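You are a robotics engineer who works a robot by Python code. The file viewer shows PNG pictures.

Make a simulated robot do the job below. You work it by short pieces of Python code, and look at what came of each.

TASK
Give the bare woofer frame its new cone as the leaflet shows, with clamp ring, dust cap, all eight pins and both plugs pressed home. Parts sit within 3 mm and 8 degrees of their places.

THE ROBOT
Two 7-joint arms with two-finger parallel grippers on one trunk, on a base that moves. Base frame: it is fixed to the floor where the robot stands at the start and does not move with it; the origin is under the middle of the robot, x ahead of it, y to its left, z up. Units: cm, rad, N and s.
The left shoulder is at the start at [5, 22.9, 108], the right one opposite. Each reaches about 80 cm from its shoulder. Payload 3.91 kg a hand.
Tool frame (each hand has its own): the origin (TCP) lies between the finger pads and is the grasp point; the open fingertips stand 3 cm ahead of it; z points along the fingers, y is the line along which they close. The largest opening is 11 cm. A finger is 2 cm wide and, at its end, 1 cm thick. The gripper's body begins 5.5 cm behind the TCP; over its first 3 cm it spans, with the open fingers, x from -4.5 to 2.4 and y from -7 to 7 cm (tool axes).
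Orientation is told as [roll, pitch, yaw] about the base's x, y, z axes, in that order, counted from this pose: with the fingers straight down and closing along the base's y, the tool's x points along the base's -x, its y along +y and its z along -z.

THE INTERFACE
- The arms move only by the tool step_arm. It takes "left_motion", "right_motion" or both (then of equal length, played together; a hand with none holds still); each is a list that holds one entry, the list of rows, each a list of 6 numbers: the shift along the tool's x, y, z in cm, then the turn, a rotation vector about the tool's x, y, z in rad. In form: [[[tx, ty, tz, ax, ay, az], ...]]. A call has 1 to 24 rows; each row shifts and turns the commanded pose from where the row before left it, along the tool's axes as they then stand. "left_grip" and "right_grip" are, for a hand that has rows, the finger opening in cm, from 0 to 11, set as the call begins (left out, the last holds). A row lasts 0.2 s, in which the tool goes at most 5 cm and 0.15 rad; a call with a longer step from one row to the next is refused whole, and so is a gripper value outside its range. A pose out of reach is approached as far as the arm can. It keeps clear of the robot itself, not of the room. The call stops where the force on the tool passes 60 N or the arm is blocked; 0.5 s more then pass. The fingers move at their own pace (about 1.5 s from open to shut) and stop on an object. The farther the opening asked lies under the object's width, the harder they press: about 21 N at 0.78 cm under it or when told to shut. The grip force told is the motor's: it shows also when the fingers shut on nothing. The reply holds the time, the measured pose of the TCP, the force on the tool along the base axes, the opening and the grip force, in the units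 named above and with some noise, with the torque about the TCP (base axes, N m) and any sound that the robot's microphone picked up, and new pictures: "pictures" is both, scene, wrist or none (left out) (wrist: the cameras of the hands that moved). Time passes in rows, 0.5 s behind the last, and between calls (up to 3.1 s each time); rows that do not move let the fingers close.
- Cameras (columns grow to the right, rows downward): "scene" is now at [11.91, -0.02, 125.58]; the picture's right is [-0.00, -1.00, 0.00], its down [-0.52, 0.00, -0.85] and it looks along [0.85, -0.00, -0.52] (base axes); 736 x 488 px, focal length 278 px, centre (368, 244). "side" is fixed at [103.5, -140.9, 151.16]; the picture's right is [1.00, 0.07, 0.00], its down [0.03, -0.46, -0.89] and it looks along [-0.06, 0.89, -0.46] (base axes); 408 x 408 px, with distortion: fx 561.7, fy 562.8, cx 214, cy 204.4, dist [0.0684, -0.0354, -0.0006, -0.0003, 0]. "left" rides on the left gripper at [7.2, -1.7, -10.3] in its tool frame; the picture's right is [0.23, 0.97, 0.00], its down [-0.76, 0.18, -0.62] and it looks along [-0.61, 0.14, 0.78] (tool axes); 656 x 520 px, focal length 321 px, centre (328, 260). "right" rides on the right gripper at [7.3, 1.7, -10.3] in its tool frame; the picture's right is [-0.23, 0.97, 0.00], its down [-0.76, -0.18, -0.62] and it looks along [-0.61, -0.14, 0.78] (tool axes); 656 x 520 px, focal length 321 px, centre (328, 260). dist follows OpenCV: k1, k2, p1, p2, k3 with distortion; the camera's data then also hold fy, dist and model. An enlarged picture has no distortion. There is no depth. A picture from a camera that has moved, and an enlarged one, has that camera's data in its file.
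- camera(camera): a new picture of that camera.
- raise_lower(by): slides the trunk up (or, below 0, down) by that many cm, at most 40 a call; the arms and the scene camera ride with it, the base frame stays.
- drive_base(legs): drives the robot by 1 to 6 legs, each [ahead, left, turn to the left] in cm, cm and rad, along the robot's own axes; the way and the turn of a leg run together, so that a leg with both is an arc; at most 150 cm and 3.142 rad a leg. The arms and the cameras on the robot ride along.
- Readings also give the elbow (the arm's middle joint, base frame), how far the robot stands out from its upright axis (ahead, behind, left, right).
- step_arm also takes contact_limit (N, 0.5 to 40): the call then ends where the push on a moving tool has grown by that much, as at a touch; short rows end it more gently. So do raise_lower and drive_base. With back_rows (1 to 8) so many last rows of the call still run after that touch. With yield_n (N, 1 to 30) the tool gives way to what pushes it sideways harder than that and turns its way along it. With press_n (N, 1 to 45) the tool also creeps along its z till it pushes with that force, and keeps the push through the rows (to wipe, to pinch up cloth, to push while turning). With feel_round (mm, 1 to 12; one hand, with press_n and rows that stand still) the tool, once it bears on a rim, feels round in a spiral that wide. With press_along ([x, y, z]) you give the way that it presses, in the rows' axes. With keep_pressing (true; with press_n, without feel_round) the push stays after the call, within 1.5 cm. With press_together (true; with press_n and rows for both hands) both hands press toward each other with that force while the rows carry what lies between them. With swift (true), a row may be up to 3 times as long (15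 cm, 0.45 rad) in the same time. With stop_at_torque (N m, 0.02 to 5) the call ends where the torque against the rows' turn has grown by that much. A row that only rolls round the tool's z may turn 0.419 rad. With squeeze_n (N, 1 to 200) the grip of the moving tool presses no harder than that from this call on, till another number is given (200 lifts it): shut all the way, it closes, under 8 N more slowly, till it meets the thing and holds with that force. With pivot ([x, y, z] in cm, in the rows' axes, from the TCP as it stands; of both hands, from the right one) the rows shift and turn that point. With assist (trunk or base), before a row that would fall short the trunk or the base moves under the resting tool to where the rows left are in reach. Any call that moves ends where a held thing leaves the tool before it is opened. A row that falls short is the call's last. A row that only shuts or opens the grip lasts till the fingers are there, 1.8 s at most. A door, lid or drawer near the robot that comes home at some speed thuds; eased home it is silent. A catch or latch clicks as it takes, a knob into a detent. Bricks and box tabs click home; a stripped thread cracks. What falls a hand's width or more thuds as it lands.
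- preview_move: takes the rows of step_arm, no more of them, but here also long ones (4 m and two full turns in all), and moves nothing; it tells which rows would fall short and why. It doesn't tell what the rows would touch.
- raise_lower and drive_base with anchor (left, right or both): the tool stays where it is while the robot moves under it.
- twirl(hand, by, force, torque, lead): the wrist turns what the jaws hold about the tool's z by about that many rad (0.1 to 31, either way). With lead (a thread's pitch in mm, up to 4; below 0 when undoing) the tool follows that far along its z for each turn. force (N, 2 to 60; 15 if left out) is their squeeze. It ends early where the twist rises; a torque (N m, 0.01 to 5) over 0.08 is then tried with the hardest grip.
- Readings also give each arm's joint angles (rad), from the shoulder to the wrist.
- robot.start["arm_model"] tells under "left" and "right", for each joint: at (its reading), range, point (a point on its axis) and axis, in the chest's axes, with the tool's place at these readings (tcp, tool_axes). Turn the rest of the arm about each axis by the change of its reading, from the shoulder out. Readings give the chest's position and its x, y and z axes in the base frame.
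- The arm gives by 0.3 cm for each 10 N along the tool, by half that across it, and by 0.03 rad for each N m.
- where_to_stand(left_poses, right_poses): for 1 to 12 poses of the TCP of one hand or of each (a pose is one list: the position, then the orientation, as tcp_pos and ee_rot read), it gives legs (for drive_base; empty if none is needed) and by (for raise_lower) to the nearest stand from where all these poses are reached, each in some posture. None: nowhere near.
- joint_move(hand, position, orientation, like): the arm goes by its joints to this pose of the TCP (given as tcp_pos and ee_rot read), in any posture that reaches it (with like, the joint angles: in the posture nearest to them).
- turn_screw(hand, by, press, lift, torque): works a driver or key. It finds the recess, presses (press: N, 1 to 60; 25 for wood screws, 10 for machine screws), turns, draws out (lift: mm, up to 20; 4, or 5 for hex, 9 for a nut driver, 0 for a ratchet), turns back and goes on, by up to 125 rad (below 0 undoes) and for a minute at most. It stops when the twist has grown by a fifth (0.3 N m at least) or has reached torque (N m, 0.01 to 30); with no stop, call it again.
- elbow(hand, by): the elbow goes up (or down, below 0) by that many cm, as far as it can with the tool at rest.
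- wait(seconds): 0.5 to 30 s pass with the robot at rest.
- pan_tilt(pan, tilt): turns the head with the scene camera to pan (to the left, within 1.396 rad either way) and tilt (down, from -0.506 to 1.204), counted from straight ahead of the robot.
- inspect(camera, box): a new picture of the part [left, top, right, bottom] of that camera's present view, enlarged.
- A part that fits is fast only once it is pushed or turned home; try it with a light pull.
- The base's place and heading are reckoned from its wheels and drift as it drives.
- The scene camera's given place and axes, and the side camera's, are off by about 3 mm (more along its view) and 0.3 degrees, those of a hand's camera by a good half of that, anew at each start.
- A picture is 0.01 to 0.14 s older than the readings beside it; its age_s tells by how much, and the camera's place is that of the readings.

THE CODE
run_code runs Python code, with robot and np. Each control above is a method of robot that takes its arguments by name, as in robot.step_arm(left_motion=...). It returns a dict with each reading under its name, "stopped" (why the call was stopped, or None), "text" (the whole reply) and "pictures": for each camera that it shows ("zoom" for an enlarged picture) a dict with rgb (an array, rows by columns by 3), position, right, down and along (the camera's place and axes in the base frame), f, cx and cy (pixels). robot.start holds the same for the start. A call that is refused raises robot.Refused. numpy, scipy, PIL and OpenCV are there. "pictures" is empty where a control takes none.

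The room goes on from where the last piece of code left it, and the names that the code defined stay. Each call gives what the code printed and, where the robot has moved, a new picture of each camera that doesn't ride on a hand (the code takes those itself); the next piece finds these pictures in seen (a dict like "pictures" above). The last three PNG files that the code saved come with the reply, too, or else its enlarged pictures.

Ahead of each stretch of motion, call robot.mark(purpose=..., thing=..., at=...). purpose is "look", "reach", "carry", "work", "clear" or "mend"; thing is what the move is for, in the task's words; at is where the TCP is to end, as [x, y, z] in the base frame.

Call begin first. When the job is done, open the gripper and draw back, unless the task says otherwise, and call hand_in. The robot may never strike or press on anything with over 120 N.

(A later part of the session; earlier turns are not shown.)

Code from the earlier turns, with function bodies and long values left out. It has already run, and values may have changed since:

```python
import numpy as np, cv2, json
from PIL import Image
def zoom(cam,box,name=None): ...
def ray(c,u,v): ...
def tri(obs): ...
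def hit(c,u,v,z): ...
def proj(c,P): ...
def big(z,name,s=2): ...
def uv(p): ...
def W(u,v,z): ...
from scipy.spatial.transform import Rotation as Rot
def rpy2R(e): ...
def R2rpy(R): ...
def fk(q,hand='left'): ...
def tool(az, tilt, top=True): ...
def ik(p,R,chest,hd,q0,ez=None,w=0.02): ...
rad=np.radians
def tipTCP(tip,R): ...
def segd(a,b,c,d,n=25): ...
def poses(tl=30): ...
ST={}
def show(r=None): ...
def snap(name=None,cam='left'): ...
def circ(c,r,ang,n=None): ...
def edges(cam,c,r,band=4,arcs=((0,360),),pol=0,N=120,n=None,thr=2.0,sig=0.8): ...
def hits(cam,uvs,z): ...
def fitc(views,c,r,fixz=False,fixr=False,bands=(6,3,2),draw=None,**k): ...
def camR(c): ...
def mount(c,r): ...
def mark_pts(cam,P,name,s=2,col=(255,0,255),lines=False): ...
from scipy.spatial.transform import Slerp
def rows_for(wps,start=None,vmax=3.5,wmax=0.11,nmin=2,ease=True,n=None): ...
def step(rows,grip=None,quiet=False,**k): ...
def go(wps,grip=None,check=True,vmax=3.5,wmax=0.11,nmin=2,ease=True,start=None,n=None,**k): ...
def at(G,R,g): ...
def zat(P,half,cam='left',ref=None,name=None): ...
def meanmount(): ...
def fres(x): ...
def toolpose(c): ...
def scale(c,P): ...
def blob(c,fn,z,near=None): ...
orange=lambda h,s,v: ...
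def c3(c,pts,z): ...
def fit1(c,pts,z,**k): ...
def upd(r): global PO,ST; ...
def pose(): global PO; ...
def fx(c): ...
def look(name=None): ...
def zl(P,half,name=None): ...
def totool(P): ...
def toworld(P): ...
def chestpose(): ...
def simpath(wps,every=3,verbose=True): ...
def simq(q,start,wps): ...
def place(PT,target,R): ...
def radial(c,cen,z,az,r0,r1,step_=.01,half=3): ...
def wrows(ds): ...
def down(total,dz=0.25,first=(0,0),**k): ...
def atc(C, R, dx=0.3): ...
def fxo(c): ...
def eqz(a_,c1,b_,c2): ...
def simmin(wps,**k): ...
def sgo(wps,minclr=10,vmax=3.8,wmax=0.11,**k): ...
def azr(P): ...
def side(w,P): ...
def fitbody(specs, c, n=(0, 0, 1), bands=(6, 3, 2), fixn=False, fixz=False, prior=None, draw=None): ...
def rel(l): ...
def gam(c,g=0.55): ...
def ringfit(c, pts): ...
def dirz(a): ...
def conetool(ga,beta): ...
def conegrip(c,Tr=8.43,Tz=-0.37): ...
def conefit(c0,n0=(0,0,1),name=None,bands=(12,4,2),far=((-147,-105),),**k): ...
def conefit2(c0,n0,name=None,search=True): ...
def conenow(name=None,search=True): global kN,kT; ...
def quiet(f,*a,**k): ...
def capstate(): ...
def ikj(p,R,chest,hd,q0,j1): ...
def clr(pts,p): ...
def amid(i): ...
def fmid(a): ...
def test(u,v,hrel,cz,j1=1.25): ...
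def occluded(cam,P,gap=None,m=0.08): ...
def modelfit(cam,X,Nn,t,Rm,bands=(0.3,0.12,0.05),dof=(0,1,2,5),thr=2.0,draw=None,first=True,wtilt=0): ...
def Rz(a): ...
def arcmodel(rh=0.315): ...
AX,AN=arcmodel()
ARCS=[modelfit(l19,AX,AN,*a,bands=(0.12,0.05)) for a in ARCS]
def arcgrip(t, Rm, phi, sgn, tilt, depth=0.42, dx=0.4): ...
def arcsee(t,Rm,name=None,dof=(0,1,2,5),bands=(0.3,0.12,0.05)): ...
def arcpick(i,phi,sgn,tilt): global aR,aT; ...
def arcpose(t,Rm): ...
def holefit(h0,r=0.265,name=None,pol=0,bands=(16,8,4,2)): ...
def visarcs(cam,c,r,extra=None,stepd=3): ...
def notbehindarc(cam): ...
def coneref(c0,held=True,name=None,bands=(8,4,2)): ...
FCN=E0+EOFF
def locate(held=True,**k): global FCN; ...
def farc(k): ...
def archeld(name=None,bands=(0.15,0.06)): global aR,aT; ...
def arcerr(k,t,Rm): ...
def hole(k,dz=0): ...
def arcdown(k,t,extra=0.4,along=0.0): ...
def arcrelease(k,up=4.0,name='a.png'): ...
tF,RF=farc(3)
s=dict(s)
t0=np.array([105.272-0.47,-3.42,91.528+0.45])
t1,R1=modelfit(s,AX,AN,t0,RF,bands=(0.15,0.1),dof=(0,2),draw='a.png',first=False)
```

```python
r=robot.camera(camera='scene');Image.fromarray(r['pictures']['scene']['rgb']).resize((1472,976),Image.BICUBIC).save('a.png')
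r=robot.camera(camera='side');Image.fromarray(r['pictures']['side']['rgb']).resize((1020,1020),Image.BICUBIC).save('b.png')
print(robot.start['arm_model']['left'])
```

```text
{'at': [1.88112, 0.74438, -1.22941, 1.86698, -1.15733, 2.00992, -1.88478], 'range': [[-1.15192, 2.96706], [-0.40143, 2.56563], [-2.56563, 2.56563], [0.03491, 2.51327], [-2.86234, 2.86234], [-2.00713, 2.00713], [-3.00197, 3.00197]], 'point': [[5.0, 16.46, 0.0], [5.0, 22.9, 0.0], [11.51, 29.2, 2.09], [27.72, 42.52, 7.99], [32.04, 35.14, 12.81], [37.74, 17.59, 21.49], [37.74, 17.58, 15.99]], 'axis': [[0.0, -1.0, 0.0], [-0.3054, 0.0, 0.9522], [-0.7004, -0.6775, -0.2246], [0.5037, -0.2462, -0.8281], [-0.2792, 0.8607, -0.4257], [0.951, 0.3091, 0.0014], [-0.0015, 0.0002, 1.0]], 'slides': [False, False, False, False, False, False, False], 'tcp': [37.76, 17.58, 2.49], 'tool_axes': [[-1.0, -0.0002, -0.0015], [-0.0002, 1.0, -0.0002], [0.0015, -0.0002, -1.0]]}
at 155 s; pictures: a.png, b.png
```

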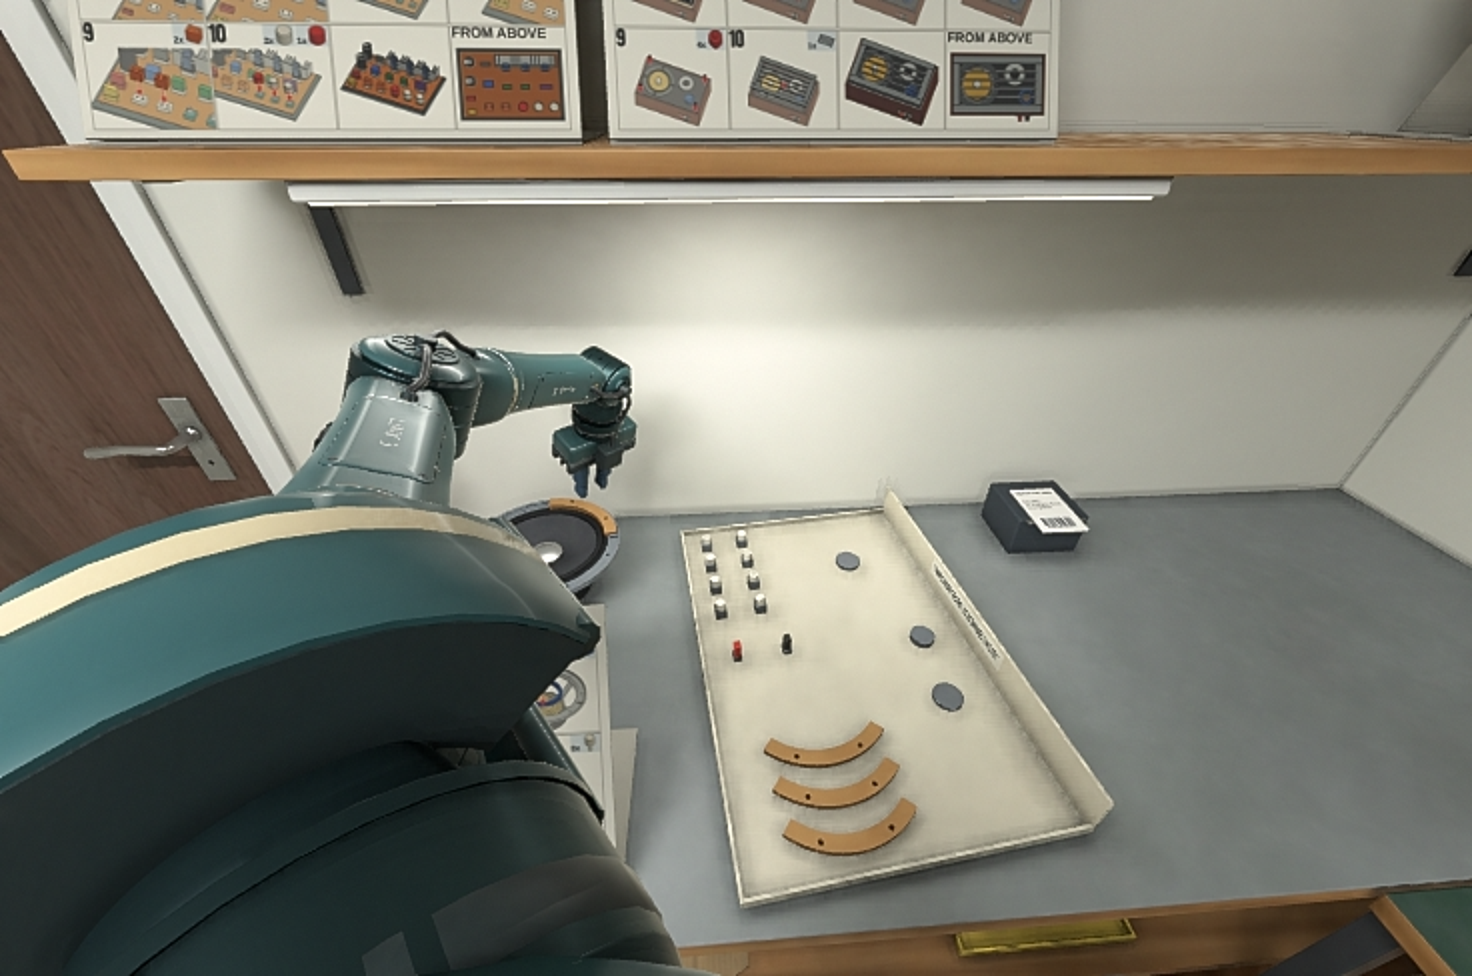

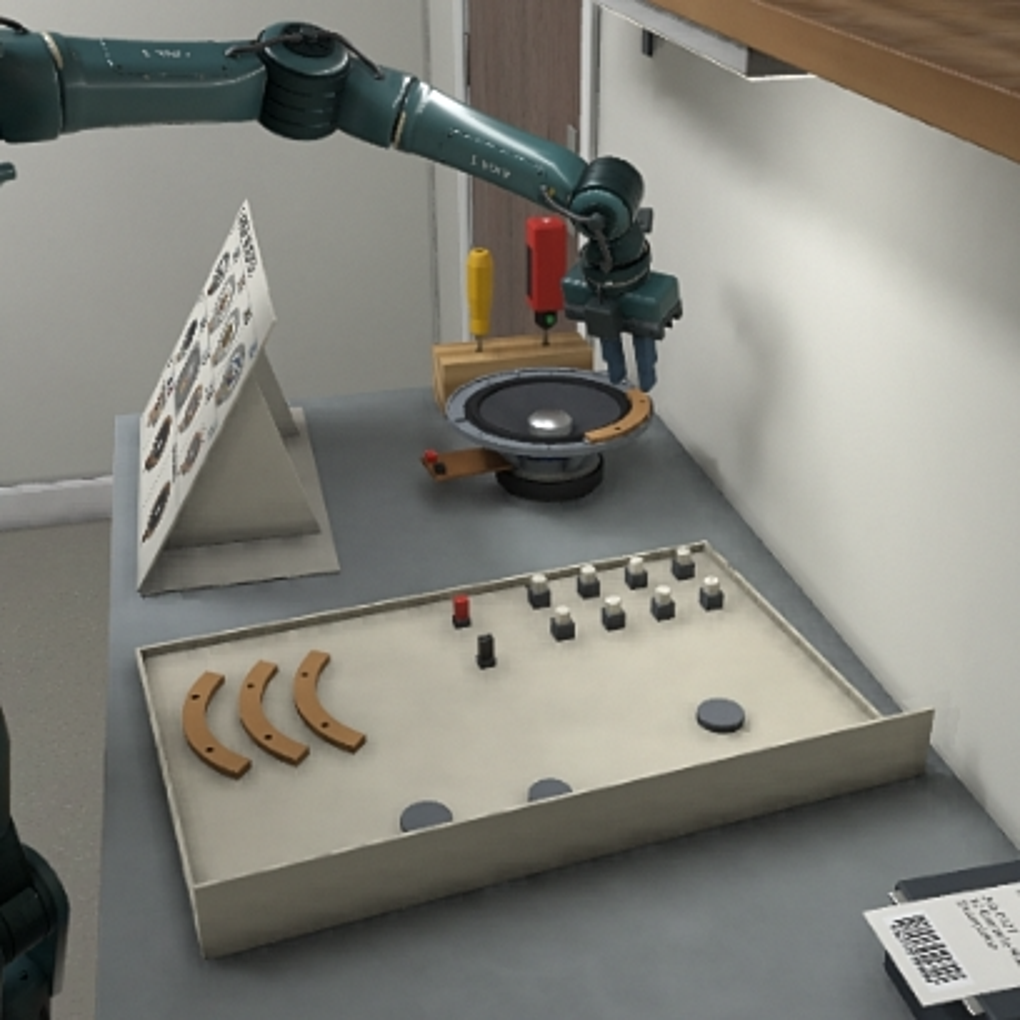

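```python
pg,Rg=arcgrip(*ARCS[1],rad(15),1,rad(-22))
pp,Rp=arcgrip(*farc(0),rad(15),1,rad(-22))
print(pg,pp)
p0,R0=pose()
def slerpR(Ra,Rb,f): return Slerp([0,1],Rot.from_matrix(np.array([Ra,Rb])))(f).as_matrix()
w1=[(np.array([97,-20,99.5]),slerpR(R0,Rg,.3)),(pg+[2,3,7.5],slerpR(R0,Rg,.92)),(pg+[0,0,3],Rg)]
w2=[(pg,Rg),(pg+[0,0,4],Rg),(np.array([88,-25,99.5]),slerpR(Rg,Rp,.45)),(pp+[-1,-3,5],slerpR(Rg,Rp,.93)),(pp+[0,0,2],Rp),(pp,Rp)]
simpath(w1+w2)
```

```text
[ 80.04702252 -47.86911731  85.91087779] [96.51361152 10.01392325 94.38024088]
0 e=0.00 [ 1.45  1.3  -1.9   0.87 -1.63  1.13  1.28] elb [ 67. -31. 127.] wr [ 93. -41. 117.] d=57.0 clr=17.9
3 e=0.00 [ 1.53  1.36 -1.9   1.18 -1.71  1.25  1.26] elb [ 67. -29. 127.] wr [ 89. -46. 118.] d=52.9 clr=18.6
6 e=0.00 [ 1.56  1.34 -1.89  1.38 -1.71  1.34  1.18] elb [ 67. -29. 128.] wr [ 85. -51. 118.] d=49.5 clr=18.8
9 e=0.00 [ 1.56  1.28 -1.89  1.51 -1.67  1.4   1.08] elb [ 67. -31. 128.] wr [ 81. -56. 118.] d=47.2 clr=18.7
12 e=0.00 [ 1.54  1.17 -1.9   1.57 -1.62  1.43  0.97] elb [ 68. -35. 127.] wr [ 77. -61. 117.] d=46.0 clr=17.6
15 e=0.00 [ 1.5   1.03 -1.89  1.58 -1.56  1.44  0.84] elb [ 69. -39. 127.] wr [ 73. -66. 115.] d=45.8 clr=16.9
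18 e=0.00 [ 1.44  0.86 -1.89  1.53 -1.52  1.45  0.68] elb [ 68. -44. 125.] wr [ 69. -71. 113.] d=46.7 clr=16.4
21 e=0.00 [ 1.33  0.65 -1.89  1.39 -1.5   1.42  0.49] elb [ 67. -50. 122.] wr [ 65. -76. 107.] d=49.5 clr=14.5
24 e=0.00 [ 1.35  0.65 -1.89  1.4  -1.5   1.44  0.45] elb [ 67. -50. 122.] wr [ 64. -76. 108.] d=49.3 clr=14.8
27 e=0.00 [ 1.45  0.76 -1.92  1.56 -1.57  1.51  0.23] elb [ 68. -47. 125.] wr [ 65. -74. 112.] d=46.1 clr=16.7
30 e=0.00 [ 1.55  0.97 -1.97  1.73 -1.69  1.55 -0.08] elb [ 69. -41. 127.] wr [ 67. -68. 115.] d=42.5 clr=16.9
33 e=0.00 [ 1.62  1.22 -2.02  1.85 -1.85  1.53 -0.48] elb [ 68. -33. 128.] wr [ 70. -61. 117.] d=40.0 clr=15.8
36 e=0.00 [ 1.66  1.46 -2.04  1.89 -2.01  1.43 -0.91] elb [ 65. -26. 128.] wr [ 73. -53. 117.] d=39.1 clr=14.8
39 e=0.00 [ 1.66  1.7  -2.02  1.84 -2.09  1.26 -1.42] elb [ 61. -20. 127.] wr [ 76. -44. 117.] d=40.2 clr=15.0
42 e=0.00 [ 1.66  1.86 -1.99  1.66 -1.99  1.04 -2.02] elb [ 58. -17. 127.] wr [ 80. -34. 117.] d=44.1 clr=14.9
45 e=0.00 [ 1.71  1.89 -2.02  1.36 -1.71  0.89 -2.73] elb [ 57. -16. 126.] wr [ 84. -25. 117.] d=49.9 clr=14.9
48 e=4.46 [ 1.5   1.82 -2.02  1.2  -1.57  0.66 -2.98] elb [ 58. -17. 128.] wr [ 85. -22. 115.] d=52.6 clr=15.6
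50 e=5.31 [ 1.58  1.77 -2.22  1.16 -1.57  0.55 -2.98] elb [ 59. -18. 127.] wr [ 85. -22. 111.] d=53.2 clr=14.2
max err 5.31 min clr 13.3 rows 51
at 155 s; pictures: none, as the robot has not moved
```

```python
def azt(R):
    x=R[:,0];return np.arctan2(x[1],x[0]),np.arcsin(x[2])
def seq(a0,t0,a1,t1,f): return tool(a0+(a1-a0)*f,t0+(t1-t0)*f)
def trip(pa,a0,t0,pb,a1,t1,zt=99.5,up0=0,last=3.0,n=None,via=None):
    # flowing transit with the turn spread over it; azimuths are unwrapped
    pa=np.array(pa,float);pb=np.array(pb,float);w=[]
    if up0: w.append((pa+[0,0,up0],tool(a0,t0)))
    n=n or max(3,int(np.ceil(abs(a1-a0)/1.2)))
    za=pa[2]+up0;zb=pb[2]+last
    for i in range(1,n+1):
        f=i/(n+0.35);g=f
        P=pa+(pb-pa)*(0.5-0.5*np.cos(np.pi*g))*0.6+(pb-pa)*g*0.4
        if via is not None: P[:2]+=np.array(via)*np.sin(np.pi*g)
        zl_=za+(zb-za)*g;P[2]=max(zl_,zl_+(zt-zl_)*min(1,np.sin(np.pi*g)*1.25))
        w.append((P,seq(a0,t0,a1,t1,min(1,i/(n+0.1)))))
    w.append((pb+[0,0,last],tool(a1,t1)));return w
p0,R0=pose();a0,t0=azt(R0)
pg1,Rg1=arcgrip(*ARCS[1],0,1,0);pp1,Rp1=arcgrip(*farc(1),0,1,0)
pg3,Rg3=arcgrip(*ARCS[3],rad(15),-1,rad(22));pp0,Rp0=arcgrip(*farc(0),rad(15),-1,rad(22))
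pg2,Rg2=arcgrip(*ARCS[2],0,1,0);pp2,Rp2=arcgrip(*farc(2),0,1,0)
for R in [Rg1,Rp1,Rg3,Rp0,Rg2,Rp2]: print(np.degrees(azt(R)).round(1))
A=lambda R:azt(R)[0]
wA=trip(p0,a0,t0,pg1,A(Rg1),0,via=(4,-3))
wB=trip(pg1,A(Rg1),0,pp1,A(Rp1),0,up0=4,last=2.5,via=(4,0))
wC=trip(pp1+[0,0,4],A(Rp1),0,pg3,A(Rg3)-2*np.pi,rad(22),via=(6,-2))
wD=trip(pg3,A(Rg3)-2*np.pi,rad(22),pp0,A(Rp0),rad(22),up0=4,last=2.5,via=(4,-2))
wE=trip(pp0+[0,0,4],A(Rp0),rad(22),pg2,A(Rg2),0,via=(4,-2))
wF=trip(pg2,A(Rg2),0,pp2,A(Rp2),0,up0=4,last=2.5,via=(2,-1))
simpath(wA+[(pg1,Rg1)]+wB+[(pp1,Rp1)]+wC+[(pg3,Rg3)]+wD+[(pp0,Rp0)]+wE+[(pg2,Rg2)]+wF,every=4)
for w in wA+wB: print(w[0].round(1),np.degrees(azt(w[1])).round(0))
```

```text
[-65.9   0. ]
[-110.3    0. ]
[129.1  22. ]
[-5.3 22. ]
[-66.   0.]
[-20.3   0. ]
0 e=0.00 [ 1.44  1.28 -1.9   0.83 -1.62  1.11  1.25] elb [ 67. -31. 126.] wr [ 94. -41. 117.] d=57.4 clr=17.8
4 e=0.00 [ 1.5   1.36 -1.88  1.08 -1.66  1.1   1.07] elb [ 67. -29. 127.] wr [ 91. -44. 118.] d=54.4 clr=18.5
8 e=0.00 [ 1.53  1.39 -1.86  1.3  -1.66  1.1   0.87] elb [ 66. -28. 128.] wr [ 87. -47. 118.] d=51.0 clr=18.7
12 e=0.00 [ 1.54  1.36 -1.86  1.54 -1.69  1.14  0.77] elb [ 67. -29. 128.] wr [ 81. -53. 118.] d=46.7 clr=18.5
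16 e=0.00 [ 1.55  1.28 -1.87  1.72 -1.7   1.18  0.65] elb [ 67. -31. 128.] wr [ 75. -59. 118.] d=42.8 clr=17.2
20 e=0.00 [ 1.51  1.14 -1.89  1.82 -1.73  1.17  0.53] elb [ 68. -35. 127.] wr [ 69. -63. 116.] d=40.6 clr=15.5
24 e=0.00 [ 1.41  0.97 -1.95  1.85 -1.83  1.1   0.46] elb [ 69. -40. 125.] wr [ 62. -66. 111.] d=40.0 clr=13.2
28 e=0.00 [ 1.39  0.95 -1.96  1.86 -1.85  1.1   0.44] elb [ 68. -41. 124.] wr [ 61. -66. 110.] d=39.7 clr=12.9
32 e=0.00 [ 1.57  1.3  -1.92  1.96 -1.71  1.25 -0.05] elb [ 67. -31. 128.] wr [ 68. -59. 118.] d=37.2 clr=15.0
36 e=0.00 [ 1.59  1.56 -1.92  1.88 -1.67  1.26 -0.57] elb [ 64. -23. 128.] wr [ 74. -50. 118.] d=39.2 clr=14.5
40 e=0.00 [ 1.59  1.77 -1.91  1.71 -1.62  1.26 -1.11] elb [ 60. -18. 128.] wr [ 80. -39. 118.] d=43.0 clr=16.2
44 e=0.00 [ 1.59  1.86 -1.96  1.44 -1.53  1.2  -1.68] elb [ 57. -16. 128.] wr [ 83. -28. 117.] d=48.5 clr=15.5
48 e=0.00 [ 1.62  1.84 -2.11  1.27 -1.41  1.11 -2.04] elb [ 58. -17. 127.] wr [ 84. -23. 114.] d=51.5 clr=14.4
52 e=0.00 [ 1.64  1.81 -1.97  1.47 -1.48  1.29 -2.15] elb [ 59. -18. 127.] wr [ 84. -32. 117.] d=47.9 clr=16.0
56 e=0.00 [ 1.65  1.65 -1.96  1.62 -1.47  1.35 -2.22] elb [ 62. -21. 128.] wr [ 81. -42. 118.] d=44.9 clr=17.0
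60 e=0.00 [ 1.63  1.41 -1.97  1.76 -1.45  1.37 -2.2 ] elb [ 66. -27. 128.] wr [ 76. -54. 118.] d=41.9 clr=15.6
64 e=0.00 [ 1.59  1.1  -1.96  1.78 -1.41  1.38 -2.25] elb [ 69. -37. 128.] wr [ 70. -65. 117.] d=41.6 clr=16.9
68 e=0.00 [ 1.49  0.76 -1.96  1.68 -1.42  1.38 -2.36] elb [ 68. -47. 126.] wr [ 62. -73. 113.] d=43.7 clr=17.5
72 e=0.00 [ 1.31  0.49 -2.    1.48 -1.49  1.29 -2.44] elb [ 64. -54. 120.] wr [ 55. -77. 104.] d=47.8 clr=15.0
76 e=0.00 [ 1.43  0.62 -1.95  1.63 -1.4   1.34 -2.25] elb [ 67. -51. 124.] wr [ 58. -76. 111.] d=44.8 clr=16.6
80 e=0.00 [ 1.49  0.83 -1.92  1.71 -1.32  1.33 -2.04] elb [ 68. -45. 126.] wr [ 63. -72. 114.] d=43.0 clr=17.0
84 e=0.00 [ 1.52  1.05 -1.91  1.74 -1.27  1.29 -1.87] elb [ 69. -38. 127.] wr [ 69. -66. 116.] d=42.3 clr=16.4
88 e=0.00 [ 1.54  1.26 -1.91  1.75 -1.24  1.24 -1.73] elb [ 68. -32. 127.] wr [ 74. -59. 117.] d=42.2 clr=16.0
92 e=0.00 [ 1.55  1.46 -1.91  1.7  -1.21  1.2  -1.62] elb [ 65. -26. 128.] wr [ 78. -51. 117.] d=43.2 clr=16.2
96 e=0.00 [ 1.55  1.61 -1.91  1.61 -1.17  1.15 -1.51] elb [ 63. -22. 128.] wr [ 81. -43. 117.] d=45.1 clr=16.9
100 e=0.00 [ 1.55  1.7  -1.92  1.47 -1.12  1.1  -1.39] elb [ 61. -20. 128.] wr [ 84. -36. 117.] d=47.9 clr=16.8
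104 e=0.00 [ 1.54  1.76 -1.93  1.32 -1.07  1.04 -1.25] elb [ 60. -19. 128.] wr [ 86. -29. 117.] d=50.6 clr=16.8
108 e=0.00 [ 1.53  1.78 -1.95  1.21 -1.05  0.95 -1.02] elb [ 59. -18. 128.] wr [ 87. -25. 117.] d=52.4 clr=16.7
112 e=0.00 [ 1.49  1.76 -1.98  1.12 -1.04  0.84 -0.74] elb [ 60. -18. 128.] wr [ 87. -22. 116.] d=53.9 clr=16.6
116 e=0.00 [ 1.47  1.68 -2.14  0.85 -0.84  0.77 -0.62] elb [ 61. -20. 128.] wr [ 88. -17. 115.] d=57.3 clr=16.6
120 e=0.00 [ 1.4   1.72 -1.99  1.03 -1.05  0.8  -0.52] elb [ 61. -19. 128.] wr [ 88. -21. 115.] d=55.0 clr=16.7
124 e=0.00 [ 1.37  1.77 -1.76  1.5  -1.45  0.95 -0.18] elb [ 60. -18. 129.] wr [ 83. -33. 118.] d=47.5 clr=17.3
128 e=0.00 [ 1.37  1.7  -1.72  1.79 -1.65  1.04  0.08] elb [ 61. -20. 129.] wr [ 78. -43. 118.] d=41.2 clr=16.4
132 e=0.00 [ 1.37  1.51 -1.71  1.98 -1.76  1.16  0.3 ] elb [ 65. -25. 127.] wr [ 71. -53. 118.] d=36.8 clr=14.0
136 e=0.00 [ 1.33  1.18 -1.75  2.02 -1.86  1.22  0.49] elb [ 68. -34. 125.] wr [ 63. -62. 115.] d=35.9 clr=12.4
140 e=0.00 [ 1.2   0.88 -1.81  1.89 -2.    1.16  0.6 ] elb [ 68. -42. 120.] wr [ 57. -67. 108.] d=38.9 clr=10.0
144 e=0.00 [ 1.29  0.99 -1.76  2.   -1.9   1.26  0.63] elb [ 68. -39. 123.] wr [ 58. -66. 113.] d=36.2 clr=12.2
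148 e=0.00 [ 1.39  1.3  -1.7   2.01 -1.75  1.32  0.5 ] elb [ 67. -31. 126.] wr [ 66. -60. 118.] d=36.1 clr=14.4
152 e=0.00 [ 1.38  1.52 -1.7   1.84 -1.67  1.27  0.29] elb [ 64. -24. 128.] wr [ 75. -51. 118.] d=40.0 clr=15.6
156 e=0.00 [ 1.36  1.61 -1.73  1.56 -1.56  1.2   0.11] elb [ 63. -22. 128.] wr [ 82. -42. 117.] d=46.2 clr=17.3
159 e=0.00 [ 1.33  1.62 -1.77  1.37 -1.47  1.14 -0.01] elb [ 63. -22. 128.] wr [ 86. -37. 116.] d=49.7 clr=17.3
max err 0.0 min clr 8.9 rows 160
[101.6 -17.1  99.5] [19. 13.]
[ 91.9 -33.1  99.5] [-22.   7.]
[ 81.1 -43.8  93.7] [-62.   1.]
[ 78.3 -45.2  88.8] [-66.   0.]
[ 78.3 -45.2  89.8] [-66.   0.]
[ 83.6 -33.4  99.5] [-80.   0.]
[ 87.5 -14.6  99.5] [-95.   0.]
[87.6  0.7 97.4] [-109.    0.]
[86.8  3.5 96.7] [-110.    0.]
at 155 s; pictures: none, as the robot has not moved
```

```python
robot.mark(purpose='reach',thing='gasket arc',at=list(pg1))
sgo(wA,grip=2.9,wmax=0.125)
ARCS[1]=arcsee(*ARCS[1],name='a.png');look('l.png');print(ST['left_joint angles'])
```

```text
sim err 0.00 clr 12.0 dmax 57.3 rows 23 q [ 1.35  0.91 -1.97  1.81 -1.87  1.05  0.47]
t 159.8 stop None tcp [78.2, -45.13, 88.77] [0.003, -0.008, 1.989] F [1.0, 0.0, -0.9] gap 2.92 0.1 
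   q [1.344, 0.911, -1.976, 1.808, -1.873, 1.052, 0.469] elb [ 68.31 -41.83 123.3 ] chest [30.79, -42.89, 128.49]
   >> ["left joints allow a turn about the tool's z of: [3.491, -2.618]", 'stops so far: 1']
  model [ 78.299 -45.133  83.235] az -155.84 normal [0. 0. 1.] n 153 med 0.0034
[1.344, 0.911, -1.976, 1.808, -1.873, 1.052, 0.469]
at 160 s; pictures: scene, side, a.png, l.png
```

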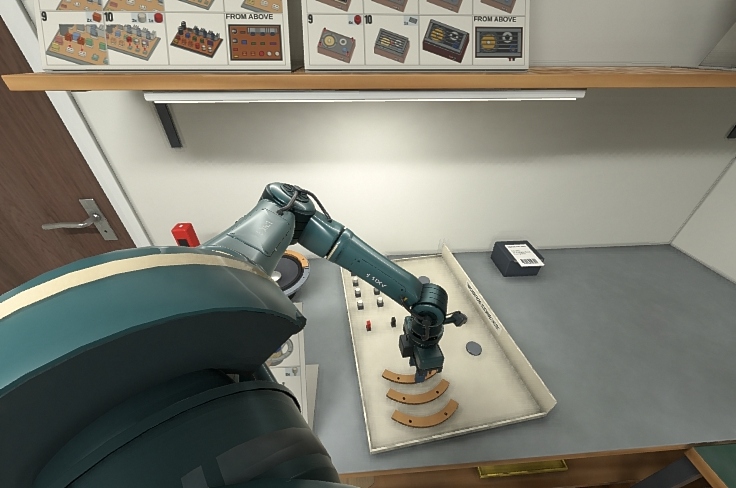

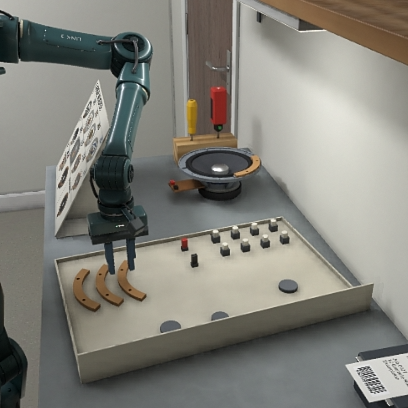

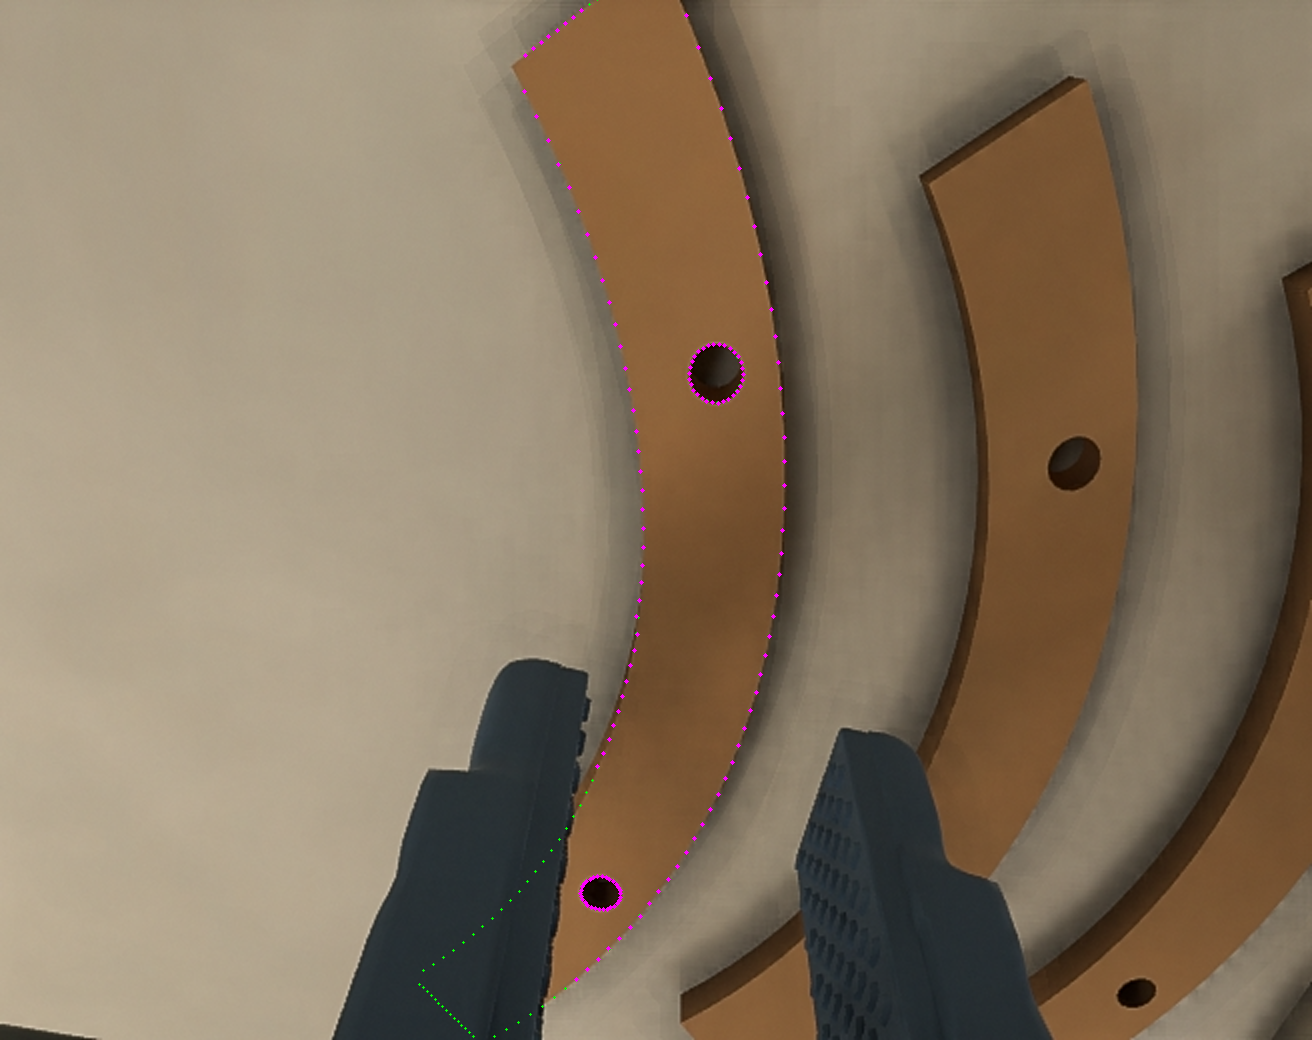

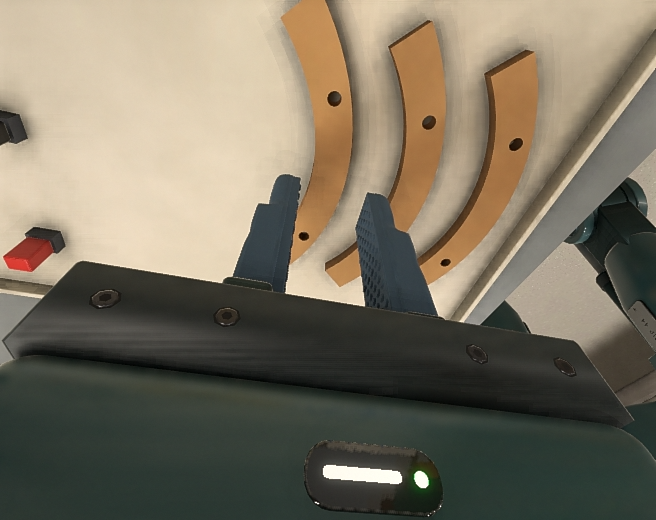

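```python
VP=[fx(zoom('left',[0,200,110,290],'b.png')),fx(zoom('left',[0,90,100,170]))]
arcpick(1,0,1,0)
```

```text
model [ 78.3   -45.134  83.229] az -155.85 normal [0. 0. 1.] n 153 med 0.003
t 160.9 stop None tcp [78.23, -45.17, 85.89] [-0.002, 0.004, 1.988] F [-0.9, 0.1, 0.3] gap 2.92 0.1 
   q [1.285, 0.878, -1.984, 1.747, -1.916, 0.995, 0.476] elb [ 68.03 -42.97 121.45] chest [30.79, -42.89, 128.49]
   >> ["left joints allow a turn about the tool's z of: [3.491, -2.618]", 'stops so far: 1']
t 161.6 stop None tcp [78.22, -45.18, 85.89] [-0.002, 0.004, 1.988] F [-0.4, 0.1, 0.4] gap 1.74 20.9 
   q [1.285, 0.878, -1.984, 1.747, -1.916, 0.995, 0.476] elb [ 68.03 -42.97 121.45] chest [30.79, -42.89, 128.49]
   >> ["left joints allow a turn about the tool's z of: [3.491, -2.618]", 'stops so far: 1']
  model [ 78.272 -45.233  83.252] az -156.34 normal [-0.003  0.005  1.   ] n 97 med 0.0037
fingers under the top by 0.35
at 162 s; pictures: scene, side, b.png, a.png
```

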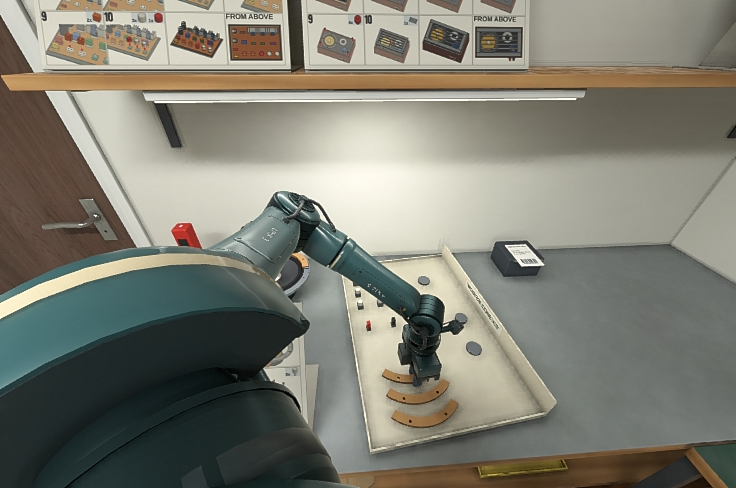

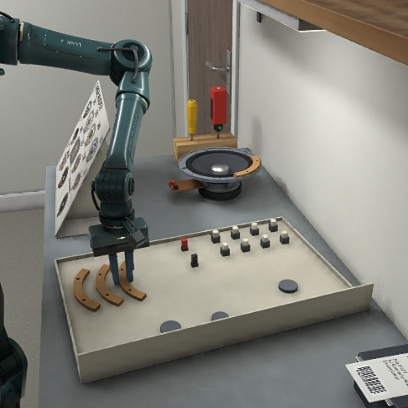

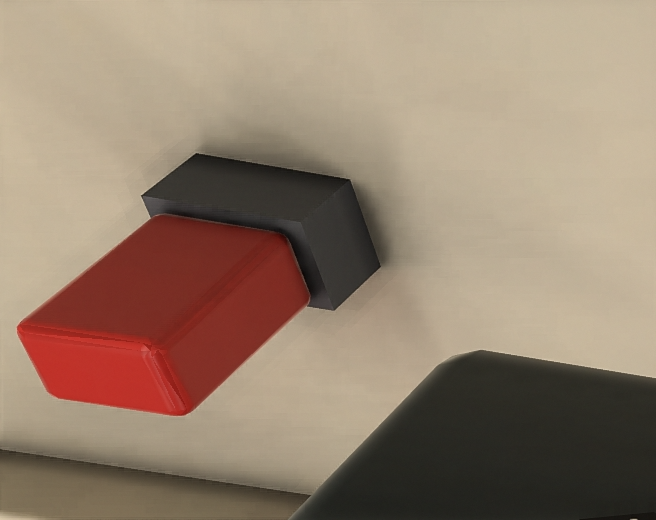

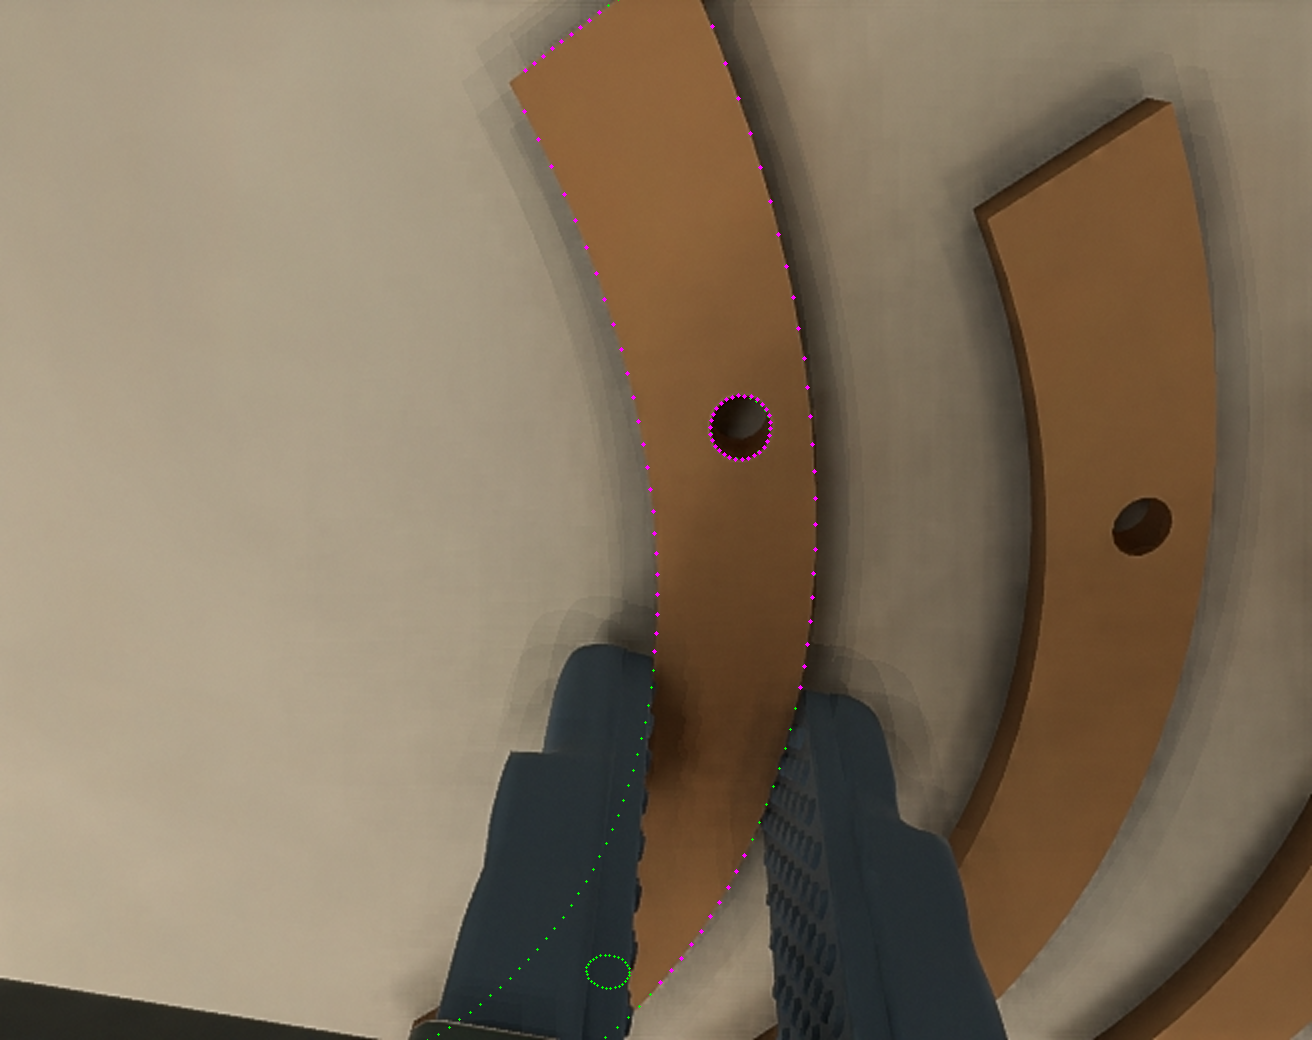

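```python
pp,Rp=arcpose(*farc(1));p0,R0=pose()
robot.mark(purpose='carry',thing='gasket arc',at=list(pp))
w=trip(p0,A(R0),0,pp,A(Rp),0,up0=4,last=2.0,via=(4,0));w[-1]=(w[-1][0],Rp)
sgo(w)
locate(name='b.png');t,Rm=archeld('a.png');arcerr(1,t,Rm);look('l.png');print(FCN)
```

```text
sim err 0.00 clr 11.4 dmax 51.0 rows 19 q [ 1.6   1.88 -2.03  1.3  -1.46  1.15 -1.91]
t 165.9 stop None tcp [86.88, 3.63, 96.27] [0.003, 0.002, 1.224] F [0.1, -0.8, -0.5] gap 1.73 20.9 
   q [1.604, 1.876, -2.042, 1.29, -1.454, 1.15, -1.909] elb [ 57.33 -16.06 127.33] chest [30.78, -42.89, 128.49]
   >> ["left joints allow a turn about the tool's z of: [1.047, -4.887]", 'stops so far: 1']
  body [96.263 -0.02  90.633] normal [0. 0. 1.] n [70] med 0.0037
  model [86.845  3.622 93.66 ] az 159.77 normal [-0.01   0.007  1.   ] n 97 med 0.0032
  hole errors (radial, along, up): [array([ 0.137, -0.161,  1.995]), array([ 0.135, -0.161,  2.015])]
[96.27072281 -0.0266035  90.86261464]
at 166 s; pictures: scene, side, b.png, a.png, l.png
```

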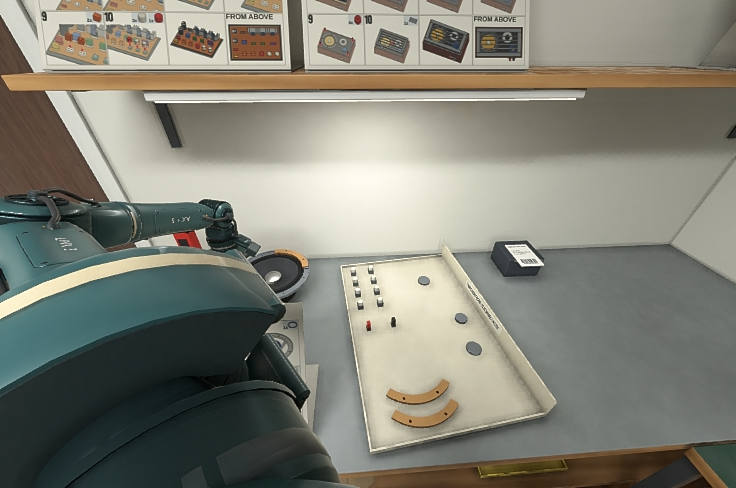

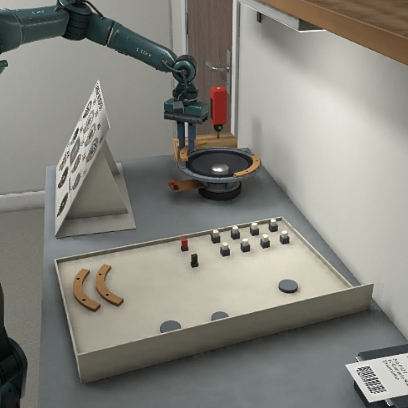

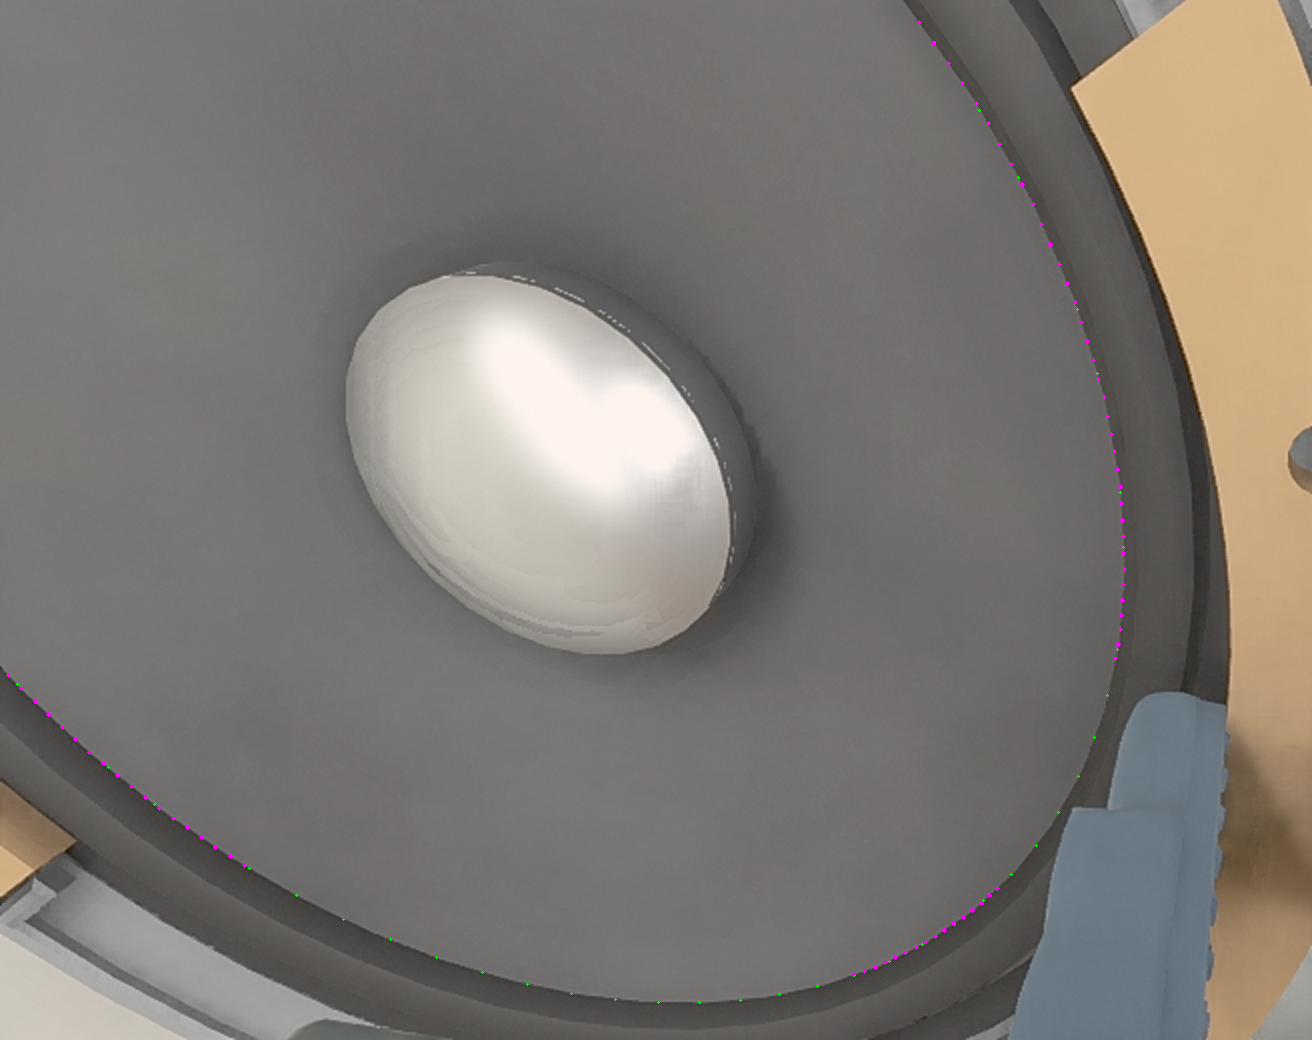

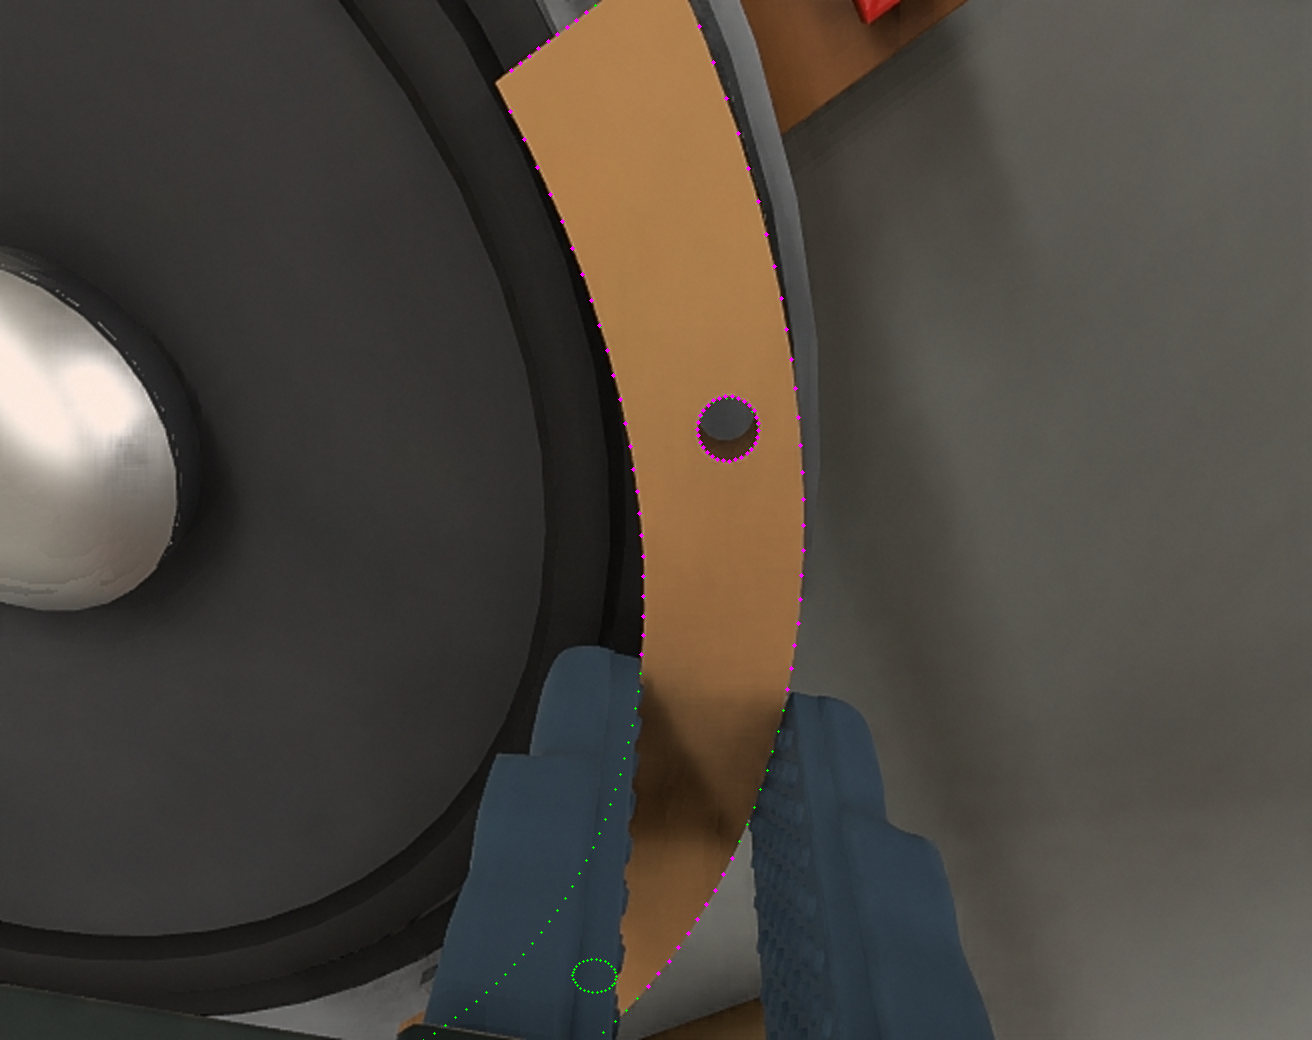

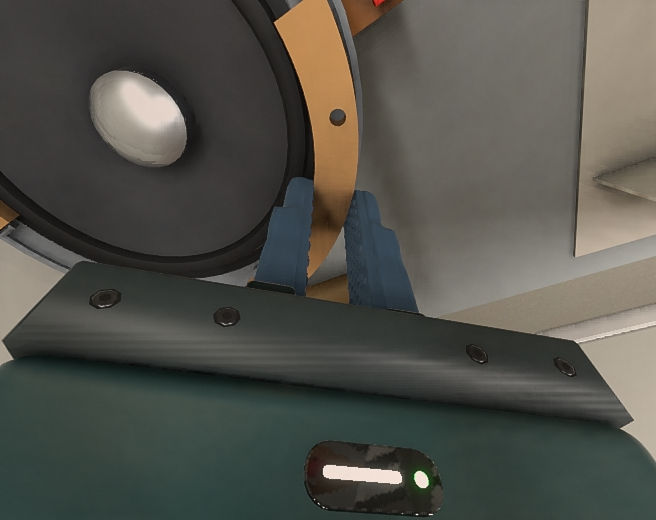

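```python
pp,Rp=arcpose(*farc(1))
go([(pp+[0,0,0.6],Rp)],vmax=0.8)
locate();t,Rm=archeld('a.png');arcerr(1,t,Rm)
```

```text
t 166.9 stop None tcp [86.78, 3.43, 94.82] [0.016, -0.004, 1.223] F [0.0, 0.1, -0.3] gap 1.73 21.7 
   q [1.595, 1.841, -2.096, 1.269, -1.426, 1.108, -1.906] elb [ 58.2  -16.94 127.47] chest [30.79, -42.89, 128.49]
   >> ["left joints allow a turn about the tool's z of: [1.047, -4.887]", 'stops so far: 1']
  body [96.257  0.041 90.62 ] normal [0. 0. 1.] n [42] med 0.0036
  model [86.836  3.441 92.228] az 159.81 normal [-0.001 -0.001  1.   ] n 97 med 0.0031
  hole errors (radial, along, up): [array([0.059, 0.067, 0.585]), array([0.051, 0.067, 0.573])]
at 167 s; pictures: scene, side, a.png
```

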